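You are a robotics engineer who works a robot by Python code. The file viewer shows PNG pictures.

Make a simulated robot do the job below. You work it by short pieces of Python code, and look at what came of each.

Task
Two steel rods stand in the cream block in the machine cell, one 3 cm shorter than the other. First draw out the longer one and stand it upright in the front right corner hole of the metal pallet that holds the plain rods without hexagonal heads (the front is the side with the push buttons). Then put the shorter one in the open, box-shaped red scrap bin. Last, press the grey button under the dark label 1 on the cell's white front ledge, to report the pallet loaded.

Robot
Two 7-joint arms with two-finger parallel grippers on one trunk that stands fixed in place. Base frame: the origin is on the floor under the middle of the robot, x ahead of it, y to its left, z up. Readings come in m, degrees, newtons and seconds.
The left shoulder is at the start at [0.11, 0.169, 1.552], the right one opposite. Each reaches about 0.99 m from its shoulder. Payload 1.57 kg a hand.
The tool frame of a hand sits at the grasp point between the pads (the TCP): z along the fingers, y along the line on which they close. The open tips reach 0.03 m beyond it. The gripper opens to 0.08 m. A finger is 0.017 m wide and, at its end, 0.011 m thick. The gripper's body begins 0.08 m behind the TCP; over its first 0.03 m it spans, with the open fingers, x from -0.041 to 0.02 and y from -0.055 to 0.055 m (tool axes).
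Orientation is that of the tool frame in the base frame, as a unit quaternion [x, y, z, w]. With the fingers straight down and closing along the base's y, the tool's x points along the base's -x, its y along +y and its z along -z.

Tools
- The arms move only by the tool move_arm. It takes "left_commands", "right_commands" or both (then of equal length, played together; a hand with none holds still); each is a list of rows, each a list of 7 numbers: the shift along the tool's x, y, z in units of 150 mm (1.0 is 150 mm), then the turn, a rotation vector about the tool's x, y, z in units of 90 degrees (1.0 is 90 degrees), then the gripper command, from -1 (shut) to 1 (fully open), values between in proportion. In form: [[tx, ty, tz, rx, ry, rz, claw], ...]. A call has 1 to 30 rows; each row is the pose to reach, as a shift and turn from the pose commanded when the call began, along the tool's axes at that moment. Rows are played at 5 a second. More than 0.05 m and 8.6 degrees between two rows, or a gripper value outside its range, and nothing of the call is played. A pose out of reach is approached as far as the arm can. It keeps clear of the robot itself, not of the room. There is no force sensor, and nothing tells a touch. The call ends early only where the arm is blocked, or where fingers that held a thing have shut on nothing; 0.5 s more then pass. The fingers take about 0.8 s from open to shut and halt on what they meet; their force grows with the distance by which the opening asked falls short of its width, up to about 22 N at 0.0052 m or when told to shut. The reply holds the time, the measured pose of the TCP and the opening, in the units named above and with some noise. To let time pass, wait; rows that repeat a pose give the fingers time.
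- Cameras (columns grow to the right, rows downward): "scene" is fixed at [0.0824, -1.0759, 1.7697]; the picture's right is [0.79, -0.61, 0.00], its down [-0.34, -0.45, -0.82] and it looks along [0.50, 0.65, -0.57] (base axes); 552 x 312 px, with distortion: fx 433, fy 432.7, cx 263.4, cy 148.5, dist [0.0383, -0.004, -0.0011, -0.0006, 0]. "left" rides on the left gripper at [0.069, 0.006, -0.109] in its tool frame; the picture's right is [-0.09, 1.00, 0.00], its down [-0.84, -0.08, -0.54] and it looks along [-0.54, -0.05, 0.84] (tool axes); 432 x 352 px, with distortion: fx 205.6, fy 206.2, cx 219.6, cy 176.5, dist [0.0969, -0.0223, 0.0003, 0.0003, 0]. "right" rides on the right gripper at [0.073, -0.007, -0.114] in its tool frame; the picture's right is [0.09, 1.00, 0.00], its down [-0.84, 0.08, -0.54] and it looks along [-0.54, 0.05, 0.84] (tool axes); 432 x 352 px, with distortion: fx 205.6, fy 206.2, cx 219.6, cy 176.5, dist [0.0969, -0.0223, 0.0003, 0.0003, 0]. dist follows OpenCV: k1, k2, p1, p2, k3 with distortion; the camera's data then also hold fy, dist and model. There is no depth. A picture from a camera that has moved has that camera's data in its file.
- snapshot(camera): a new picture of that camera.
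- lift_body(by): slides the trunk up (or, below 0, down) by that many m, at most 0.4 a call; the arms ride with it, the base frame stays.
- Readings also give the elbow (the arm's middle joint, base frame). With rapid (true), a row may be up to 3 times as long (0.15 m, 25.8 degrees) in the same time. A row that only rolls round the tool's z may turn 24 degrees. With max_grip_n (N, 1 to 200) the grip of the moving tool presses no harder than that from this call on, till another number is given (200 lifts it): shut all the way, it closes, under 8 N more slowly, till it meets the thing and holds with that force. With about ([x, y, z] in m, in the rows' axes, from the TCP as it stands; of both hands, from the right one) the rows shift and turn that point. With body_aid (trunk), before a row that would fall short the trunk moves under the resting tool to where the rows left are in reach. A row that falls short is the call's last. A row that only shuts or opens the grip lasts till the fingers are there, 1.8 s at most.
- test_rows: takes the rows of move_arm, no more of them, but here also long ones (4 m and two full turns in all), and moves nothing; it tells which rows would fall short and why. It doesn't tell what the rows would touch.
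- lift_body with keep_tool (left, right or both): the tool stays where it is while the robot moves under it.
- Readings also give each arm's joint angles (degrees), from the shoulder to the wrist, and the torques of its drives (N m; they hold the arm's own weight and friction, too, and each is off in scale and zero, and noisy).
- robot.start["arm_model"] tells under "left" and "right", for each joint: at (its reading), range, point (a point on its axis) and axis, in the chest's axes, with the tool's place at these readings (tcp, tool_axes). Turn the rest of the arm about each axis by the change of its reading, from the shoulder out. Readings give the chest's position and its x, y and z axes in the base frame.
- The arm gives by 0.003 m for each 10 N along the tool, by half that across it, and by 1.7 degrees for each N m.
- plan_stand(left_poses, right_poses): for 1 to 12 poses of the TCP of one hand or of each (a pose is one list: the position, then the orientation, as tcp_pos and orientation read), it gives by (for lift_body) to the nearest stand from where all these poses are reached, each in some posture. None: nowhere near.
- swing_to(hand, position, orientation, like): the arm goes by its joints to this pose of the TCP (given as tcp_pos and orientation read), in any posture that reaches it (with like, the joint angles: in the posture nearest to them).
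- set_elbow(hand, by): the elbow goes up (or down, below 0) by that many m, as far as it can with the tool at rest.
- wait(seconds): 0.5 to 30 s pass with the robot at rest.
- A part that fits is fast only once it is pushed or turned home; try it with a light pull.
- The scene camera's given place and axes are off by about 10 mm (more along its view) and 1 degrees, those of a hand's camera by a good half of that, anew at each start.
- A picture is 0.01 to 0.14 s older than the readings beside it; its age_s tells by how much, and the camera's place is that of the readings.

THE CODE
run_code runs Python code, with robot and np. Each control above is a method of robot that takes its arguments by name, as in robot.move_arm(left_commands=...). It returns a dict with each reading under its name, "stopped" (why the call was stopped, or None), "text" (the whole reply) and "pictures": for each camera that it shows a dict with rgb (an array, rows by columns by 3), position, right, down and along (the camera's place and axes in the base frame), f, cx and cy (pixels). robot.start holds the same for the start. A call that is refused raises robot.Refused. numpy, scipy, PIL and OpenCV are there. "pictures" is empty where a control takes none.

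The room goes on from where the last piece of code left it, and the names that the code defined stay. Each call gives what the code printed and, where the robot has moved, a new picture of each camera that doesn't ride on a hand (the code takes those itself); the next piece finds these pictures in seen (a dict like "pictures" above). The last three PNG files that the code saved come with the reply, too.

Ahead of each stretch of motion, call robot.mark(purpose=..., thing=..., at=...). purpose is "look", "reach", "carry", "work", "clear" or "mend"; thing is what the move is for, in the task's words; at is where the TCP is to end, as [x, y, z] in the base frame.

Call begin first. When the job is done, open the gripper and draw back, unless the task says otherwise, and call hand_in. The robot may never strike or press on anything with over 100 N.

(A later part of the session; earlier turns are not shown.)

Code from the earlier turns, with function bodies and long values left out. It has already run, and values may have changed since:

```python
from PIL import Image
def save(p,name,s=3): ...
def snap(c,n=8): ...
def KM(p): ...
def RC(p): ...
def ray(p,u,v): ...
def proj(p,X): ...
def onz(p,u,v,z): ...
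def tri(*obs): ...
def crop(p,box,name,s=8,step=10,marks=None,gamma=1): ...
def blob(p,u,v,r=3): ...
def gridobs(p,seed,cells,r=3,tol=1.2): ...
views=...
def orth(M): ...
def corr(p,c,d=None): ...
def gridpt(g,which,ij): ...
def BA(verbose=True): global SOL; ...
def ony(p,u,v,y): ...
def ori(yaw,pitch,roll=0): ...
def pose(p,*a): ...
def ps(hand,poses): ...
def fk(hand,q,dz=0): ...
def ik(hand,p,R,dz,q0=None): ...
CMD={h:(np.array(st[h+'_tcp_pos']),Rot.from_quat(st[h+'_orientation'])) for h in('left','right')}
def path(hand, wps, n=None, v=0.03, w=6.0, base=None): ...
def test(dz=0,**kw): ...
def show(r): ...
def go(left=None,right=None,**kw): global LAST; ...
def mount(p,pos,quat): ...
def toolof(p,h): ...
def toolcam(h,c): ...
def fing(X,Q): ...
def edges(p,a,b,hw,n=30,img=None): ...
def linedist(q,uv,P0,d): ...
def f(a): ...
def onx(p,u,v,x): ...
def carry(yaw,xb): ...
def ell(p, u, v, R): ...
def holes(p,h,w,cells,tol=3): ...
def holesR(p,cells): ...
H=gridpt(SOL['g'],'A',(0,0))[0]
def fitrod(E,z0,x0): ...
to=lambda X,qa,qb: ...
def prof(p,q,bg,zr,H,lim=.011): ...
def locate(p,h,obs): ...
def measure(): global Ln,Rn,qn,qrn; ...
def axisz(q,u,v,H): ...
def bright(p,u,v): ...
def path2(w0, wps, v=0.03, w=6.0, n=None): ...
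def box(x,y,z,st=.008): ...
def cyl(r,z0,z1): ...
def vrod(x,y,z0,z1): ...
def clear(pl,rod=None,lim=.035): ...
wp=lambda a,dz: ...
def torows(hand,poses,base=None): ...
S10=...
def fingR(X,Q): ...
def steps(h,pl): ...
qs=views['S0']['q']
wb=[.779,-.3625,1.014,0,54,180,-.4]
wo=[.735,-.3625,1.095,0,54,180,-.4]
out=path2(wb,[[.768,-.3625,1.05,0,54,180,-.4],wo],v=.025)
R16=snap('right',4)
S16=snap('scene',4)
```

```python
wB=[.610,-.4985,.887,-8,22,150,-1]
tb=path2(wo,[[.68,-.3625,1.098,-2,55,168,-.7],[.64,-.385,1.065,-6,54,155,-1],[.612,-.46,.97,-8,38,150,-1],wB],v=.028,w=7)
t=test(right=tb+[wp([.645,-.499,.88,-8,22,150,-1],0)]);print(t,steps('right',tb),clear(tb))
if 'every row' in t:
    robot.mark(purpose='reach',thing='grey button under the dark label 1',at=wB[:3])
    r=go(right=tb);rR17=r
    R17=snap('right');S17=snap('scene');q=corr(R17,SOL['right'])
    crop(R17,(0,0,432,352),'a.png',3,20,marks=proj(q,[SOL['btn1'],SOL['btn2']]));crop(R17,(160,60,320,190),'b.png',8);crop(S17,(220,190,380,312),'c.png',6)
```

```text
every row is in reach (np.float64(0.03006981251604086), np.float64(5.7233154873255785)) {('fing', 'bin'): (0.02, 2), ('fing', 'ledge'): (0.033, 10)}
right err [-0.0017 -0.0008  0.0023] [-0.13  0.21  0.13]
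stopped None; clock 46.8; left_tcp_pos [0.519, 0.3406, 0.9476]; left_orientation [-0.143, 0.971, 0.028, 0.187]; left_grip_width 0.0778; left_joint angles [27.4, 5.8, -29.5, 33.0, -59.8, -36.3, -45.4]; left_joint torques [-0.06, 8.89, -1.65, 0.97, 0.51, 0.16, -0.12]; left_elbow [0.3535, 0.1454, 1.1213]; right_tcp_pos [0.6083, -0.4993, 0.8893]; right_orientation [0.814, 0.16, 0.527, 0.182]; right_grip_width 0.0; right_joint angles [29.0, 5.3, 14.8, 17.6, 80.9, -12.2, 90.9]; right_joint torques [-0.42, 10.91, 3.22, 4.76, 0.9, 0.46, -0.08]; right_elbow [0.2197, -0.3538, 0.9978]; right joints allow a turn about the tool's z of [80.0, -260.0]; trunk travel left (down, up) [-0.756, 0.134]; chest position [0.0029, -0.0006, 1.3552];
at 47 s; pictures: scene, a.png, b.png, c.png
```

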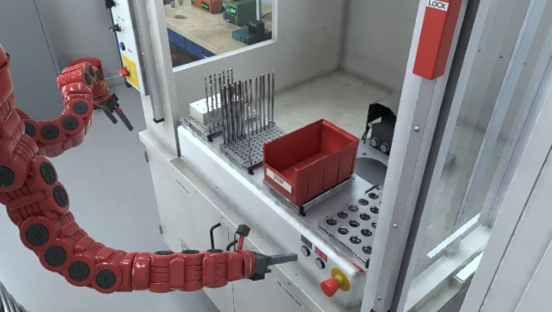

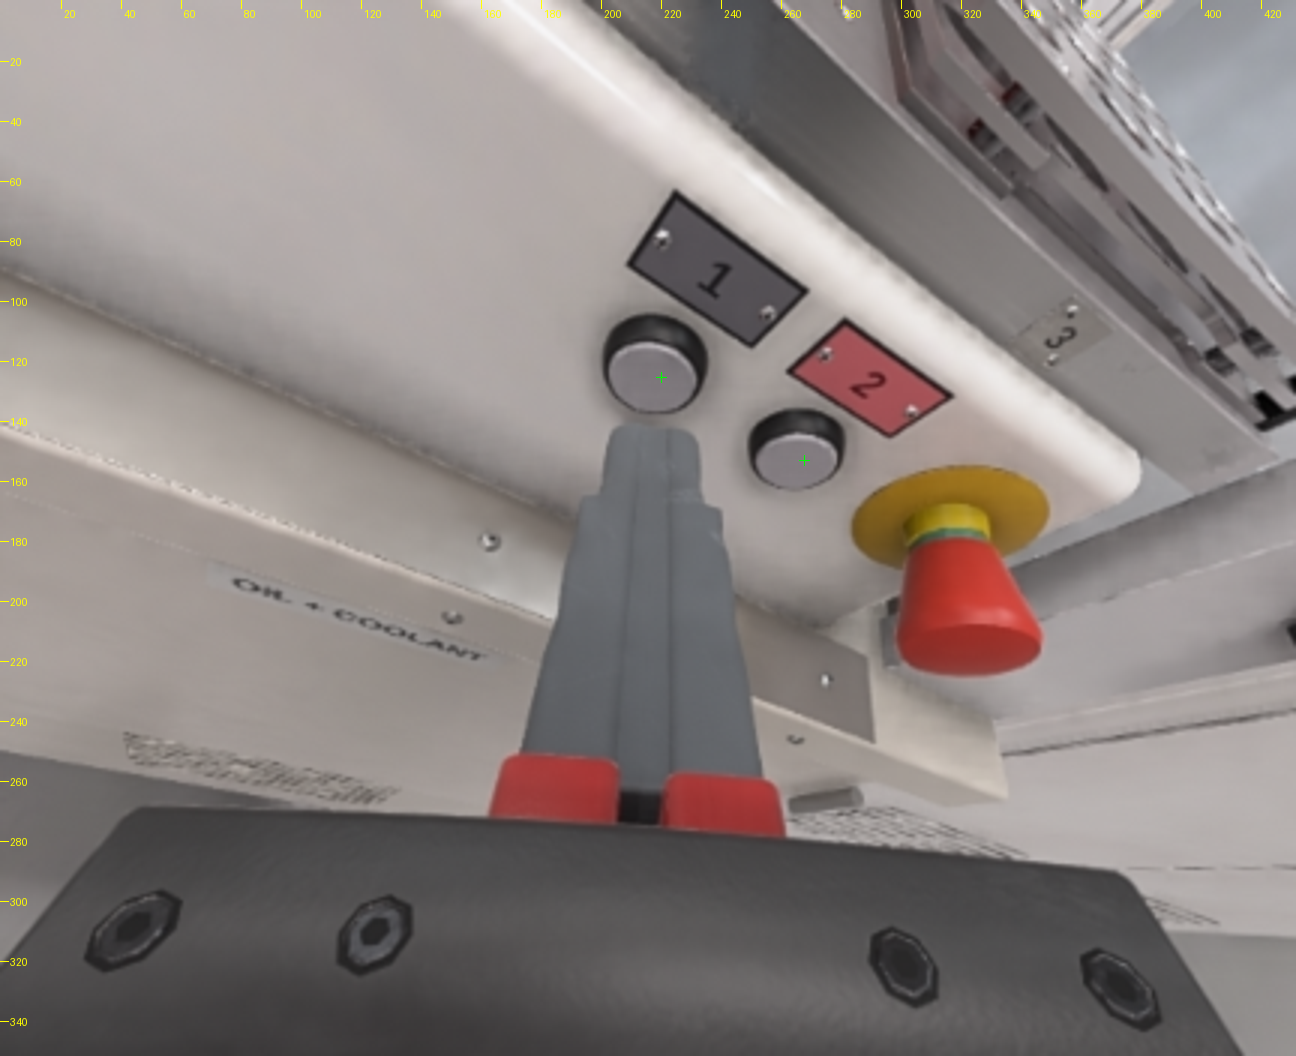

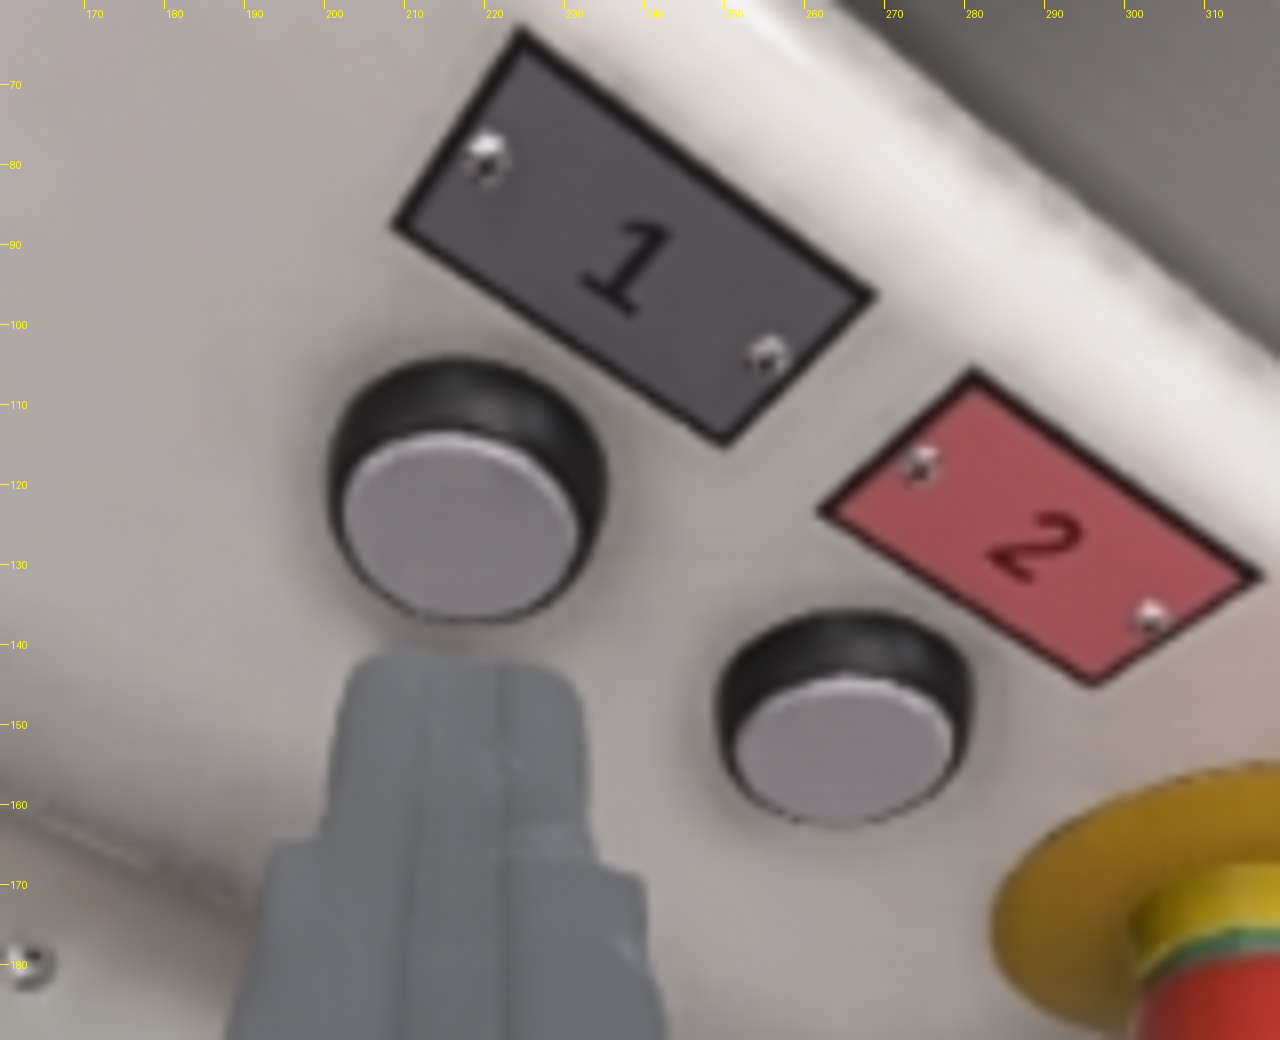

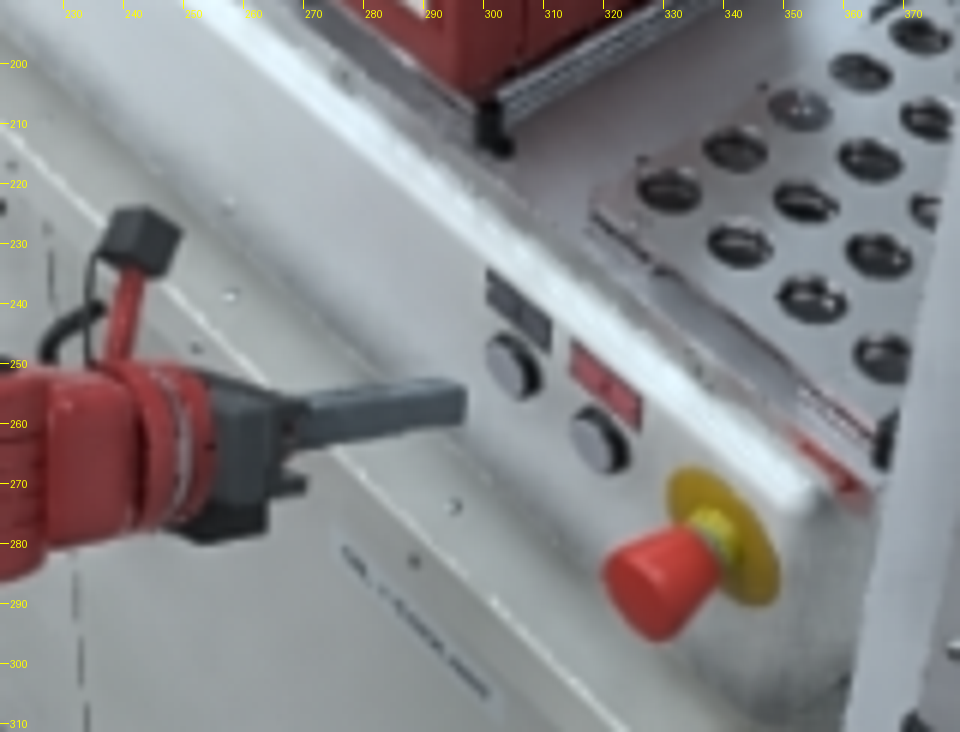

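```python
views['R17']=dict(p=R17,cam='right',A={},B={},pts={'btn1':(217.3,125.8),'btn2':(265,154),'l1':(224.5,62.8),'l2':(250,115.6),'l3':(281,105.2),'l4':(317.6,131.5),'l5':(296.2,145.6),'l6':(261.4,123.2),'s1':(162.8,180),'s2':(150.4,205.3),'es':(322.7,216)})
views['S0']['pts'].update(l1=(300.6,233.8),l2=(311,248.8),l3=(314.8,245.8),l4=(326.6,255.8),l5=(326,262),l6=(314.4,251),s1=(295.3,273.9),s2=(288.5,283.1),es=(325.5,289.5))
views['R0']['pts'].update(l1=(217,150.5),l2=(201.7,145.2),l3=(196.4,148.4),l4=(179.2,146.6),l5=(180.6,143),l6=(196.6,144.6),s1=(215,124),s2=(215.7,114),es=(161.7,120))
views['L5']['pts'].update(btn1=(10.7,66.3))
BA(False)
for k in('right','btn1','btn2','l1','l2','l3','l4','l5','l6','dR17'):print(k,SOL[k])
q=views['R17']['q'];print('dia',onx(q,202.3,124,SOL['btn1'][0])-onx(q,232,127,SOL['btn1'][0]))
for k in('S0','R0','L5','R17'):print(k,proj(views[k]['q'],SOL['btn1'])[0]-views[k]['pts']['btn1'])
tp,tR=toolof(corr(R17,np.zeros(6),SOL['dR17']),'right');print(tp,rR17['right_tcp_pos'],SOL['ftL'])
print(tR.apply([[.0085,0,.03],[.0085,.011,.03],[.0085,-.011,.03],[0,0,.03]])+tp)
```

```text
right [ 0.0029  0.0031  0.0045  0.0077 -0.0029 -0.011 ]
btn1 [ 0.6705 -0.5029  0.8742]
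btn2 [ 0.6694 -0.5577  0.8748]
l1 [ 0.6771 -0.4802  0.9176]
l2 [ 0.6773 -0.5215  0.8952]
l3 [ 0.6772 -0.534   0.9173]
l4 [ 0.6769 -0.5773  0.9174]
l5 [ 0.677  -0.5775  0.8952]
l6 [ 0.6772 -0.5343  0.8952]
dR17 [-0.     -0.0001  0.0001 -0.0003 -0.0001 -0.0006]
dia [ 0.      0.0221 -0.0136]
S0 [0.1245 0.3882]
R0 [0.0716 0.2768]
L5 [-0.0912 -0.2551]
R17 [ 0.0763 -0.1884]
[ 0.6095 -0.5001  0.8912] [0.6083, -0.4993, 0.8893] [0.0083 0.0008 0.0291]
[[ 0.6403 -0.5001  0.8867]
 [ 0.6411 -0.5098  0.8918]
 [ 0.6396 -0.4904  0.8815]
 [ 0.637  -0.504   0.8799]]
at 47 s; pictures: none, as the robot has not moved
```

```python
oB=CMD['right'][1];pB=CMD['right'][0].copy()
pl=[(pB+d,oB,-1) for d in([.005,-.0005,-.003],[.014,-.0013,-.0073],[.022,-.0016,-.0088],[.028,-.0016,-.0088],[.0315,-.0016,-.0088],[.0337,-.0016,-.0088])]
t=test(right=pl);print(t,clear(pl))
if 'every row' in t:
    robot.mark(purpose='work',thing='grey button under the dark label 1 (press)',at=[float(x) for x in pl[-1][0]])
    r=go(right=pl);rR18=r
    R18=snap('right');S18=snap('scene')
    crop(R18,(160,60,340,210),'a.png',7);crop(S18,(270,220,350,290),'b.png',12)
```

```text
every row is in reach {('fing', 'ledge'): (0.002, 5)}
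right err [-0.002  -0.0016  0.0012] [-0.16  0.17 -0.02]
stopped None; clock 48.3; left_tcp_pos [0.5189, 0.3404, 0.9476]; left_orientation [-0.143, 0.971, 0.028, 0.187]; left_grip_width 0.0778; left_joint angles [27.4, 5.8, -29.5, 32.9, -59.8, -36.3, -45.4]; left_joint torques [1.12, 9.55, -1.51, 1.35, 0.51, 0.11, -0.16]; left_elbow [0.3535, 0.1454, 1.1213]; right_tcp_pos [0.6417, -0.5017, 0.8794]; right_orientation [0.814, 0.159, 0.527, 0.183]; right_grip_width 0.0; right_joint angles [28.4, 7.6, 11.9, 14.9, 80.4, -11.8, 83.5]; right_joint torques [-1.35, 10.67, 1.53, 2.22, 0.66, -0.57, -0.03]; right_elbow [0.2546, -0.3571, 0.9982]; right joints allow a turn about the tool's z of [110.0, -250.0]; trunk travel left (down, up) [-0.756, 0.134]; chest position [0.0028, -0.0003, 1.3559];
at 48 s; pictures: scene, a.png, b.png
```

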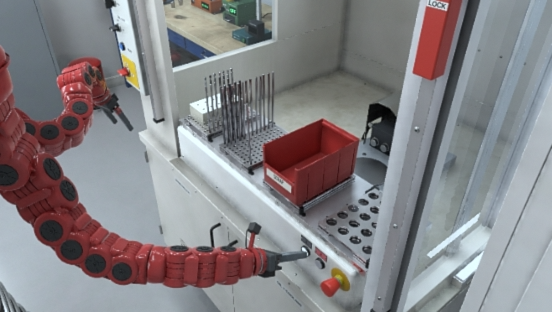

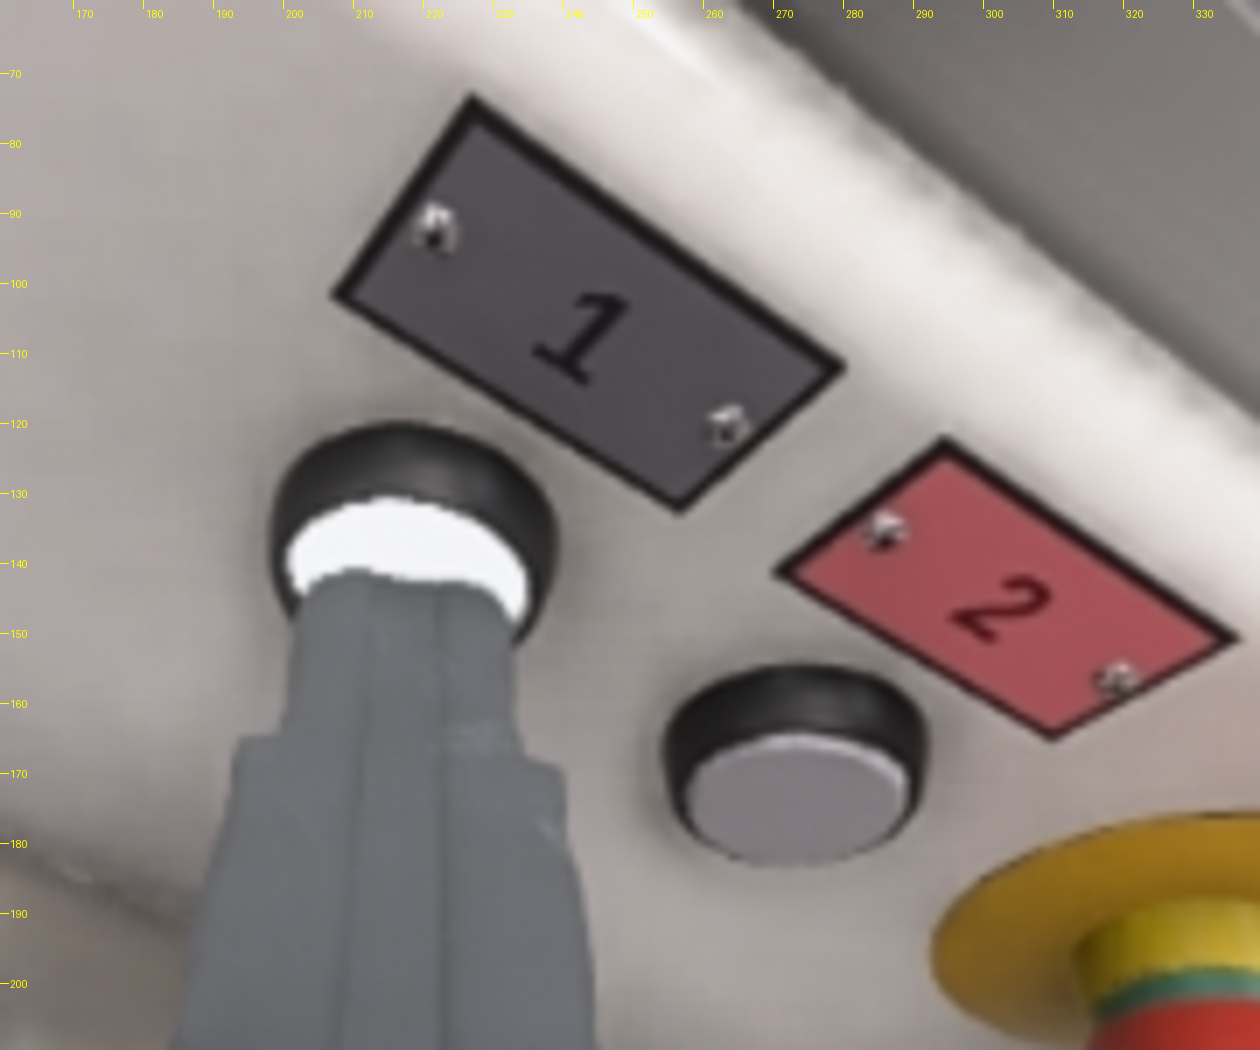

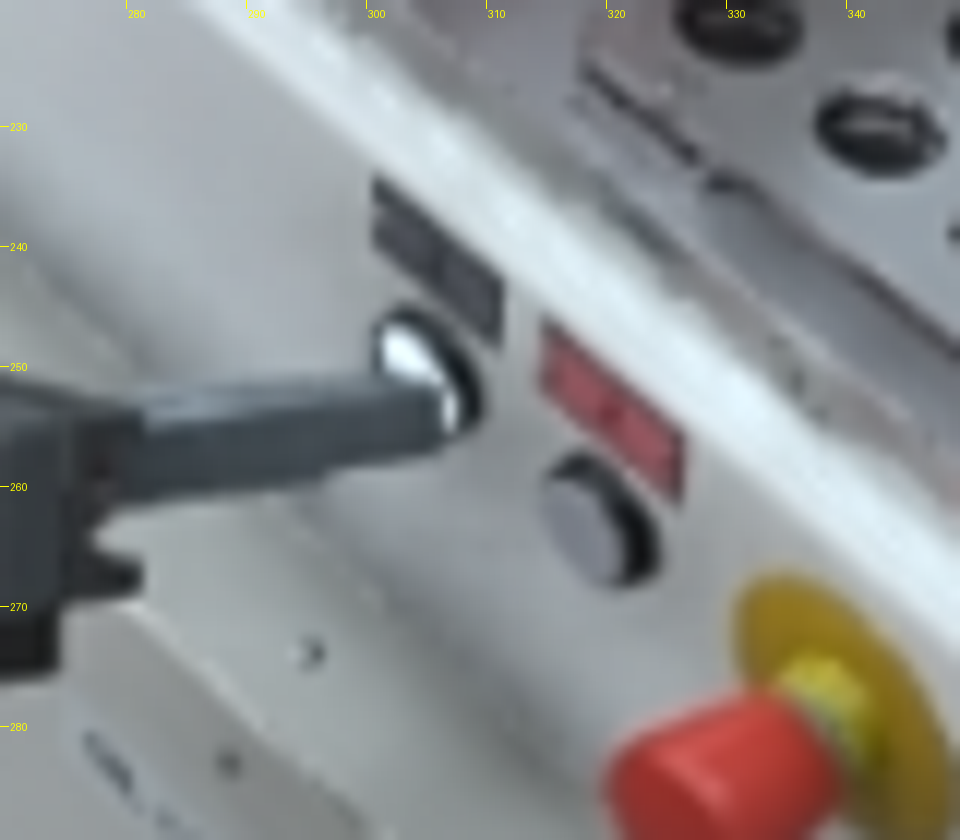

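```python
pP=CMD['right'][0].copy()
pl=path('right',[(pP+[-.03,.001,.002],oB,-1),(pP+[-.105,.003,.015],ori(-10,28,150),1)],v=.022)
t=test(right=pl);print(t,steps('right',pl))
if 'every row' in t:
    robot.mark(purpose='clear',thing='grey button under the dark label 1',at=[float(x) for x in pl[-1][0]])
    r=go(right=pl)
    R19=snap('right',3);S19=snap('scene')
    crop(R19,(0,0,432,352),'a.png',2,20);crop(S19,(170,45,370,275),'b.png',5)
    print(axisz(qs,247.7,103,H))
    df=np.abs(S19['rgbf']*S10['rgbf'][60:220,180:370].mean()/S19['rgbf'][60:220,180:370].mean()-S10['rgbf']);Image.fromarray(np.clip(df*4,0,255).astype(np.uint8)).resize((1104,624)).save('c.png')
```

```text
every row is in reach (np.float64(0.02127901476937642), np.float64(2.116648888769616))
right err [-0.0002 -0.0018 -0.    ] [ 0.06  0.13 -0.11]
stopped None; clock 50.1; left_tcp_pos [0.5191, 0.3404, 0.9475]; left_orientation [-0.143, 0.971, 0.028, 0.187]; left_grip_width 0.0778; left_joint angles [27.5, 5.8, -29.5, 32.9, -59.7, -36.3, -45.3]; left_joint torques [0.7, 9.04, -0.84, 0.68, 0.53, 0.12, -0.15]; left_elbow [0.3535, 0.1454, 1.1213]; right_tcp_pos [0.5385, -0.4989, 0.8932]; right_orientation [0.845, 0.148, 0.483, 0.176]; right_grip_width 0.0798; right_joint angles [29.8, 1.2, 23.3, 21.9, 79.3, -12.2, 112.2]; right_joint torques [0.25, 9.19, 4.0, 3.07, 0.67, 0.8, -0.11]; right_elbow [0.1509, -0.3657, 1.0202]; right joints allow a turn about the tool's z of [120.0, -280.0]; trunk travel left (down, up) [-0.756, 0.134]; chest position [0.0031, -0.0005, 1.3562]; 
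(np.float64(1.1837), np.float64(-0.0032))
at 50 s; pictures: scene, a.png, b.png, c.png
```

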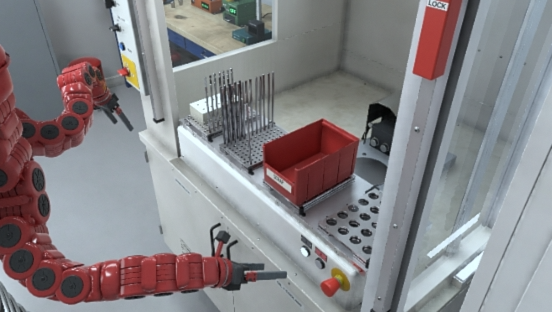

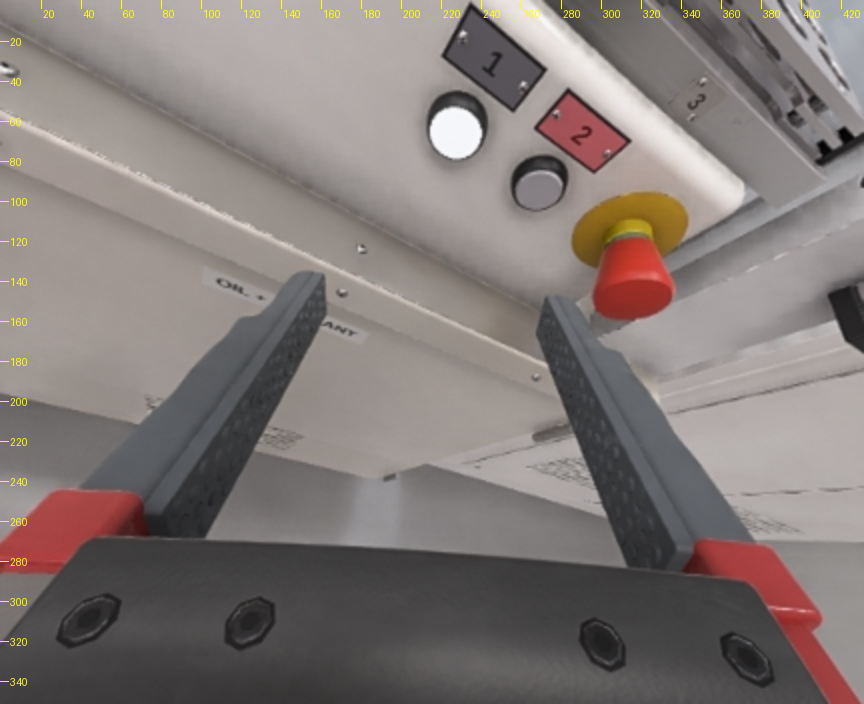

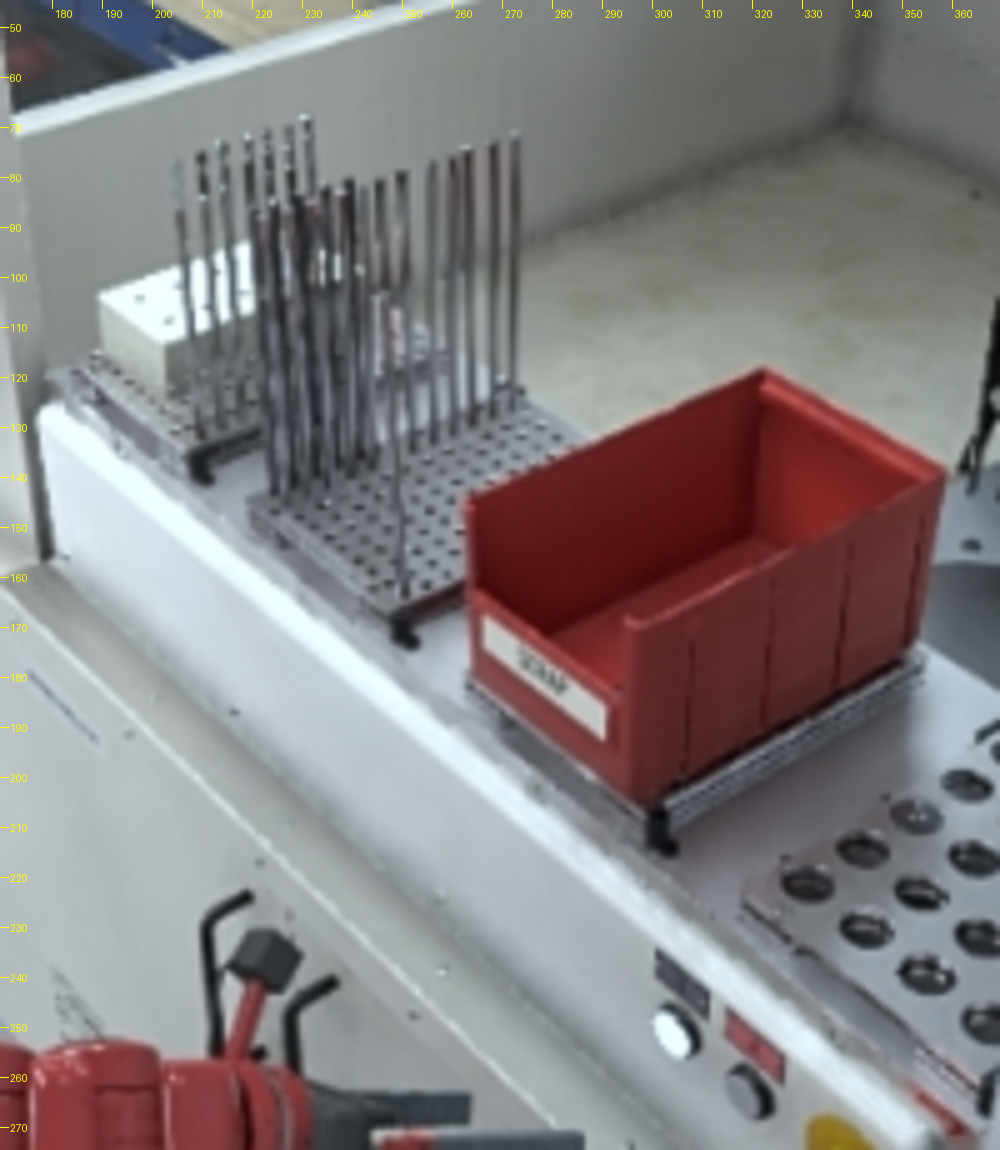

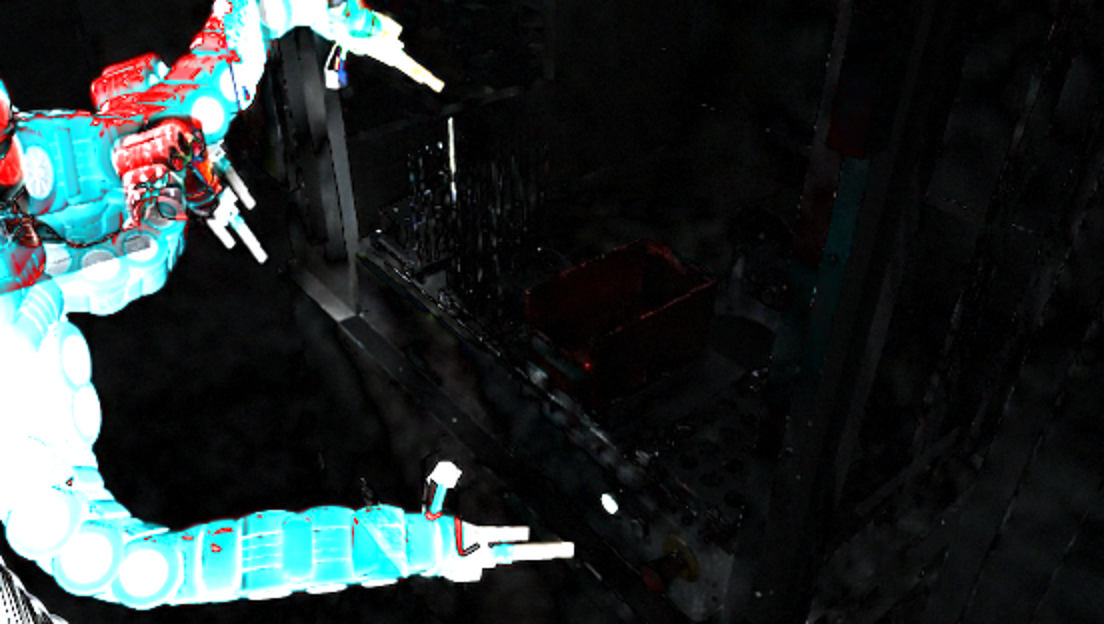

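Request:
hand_in()

```text
Handed in.
```

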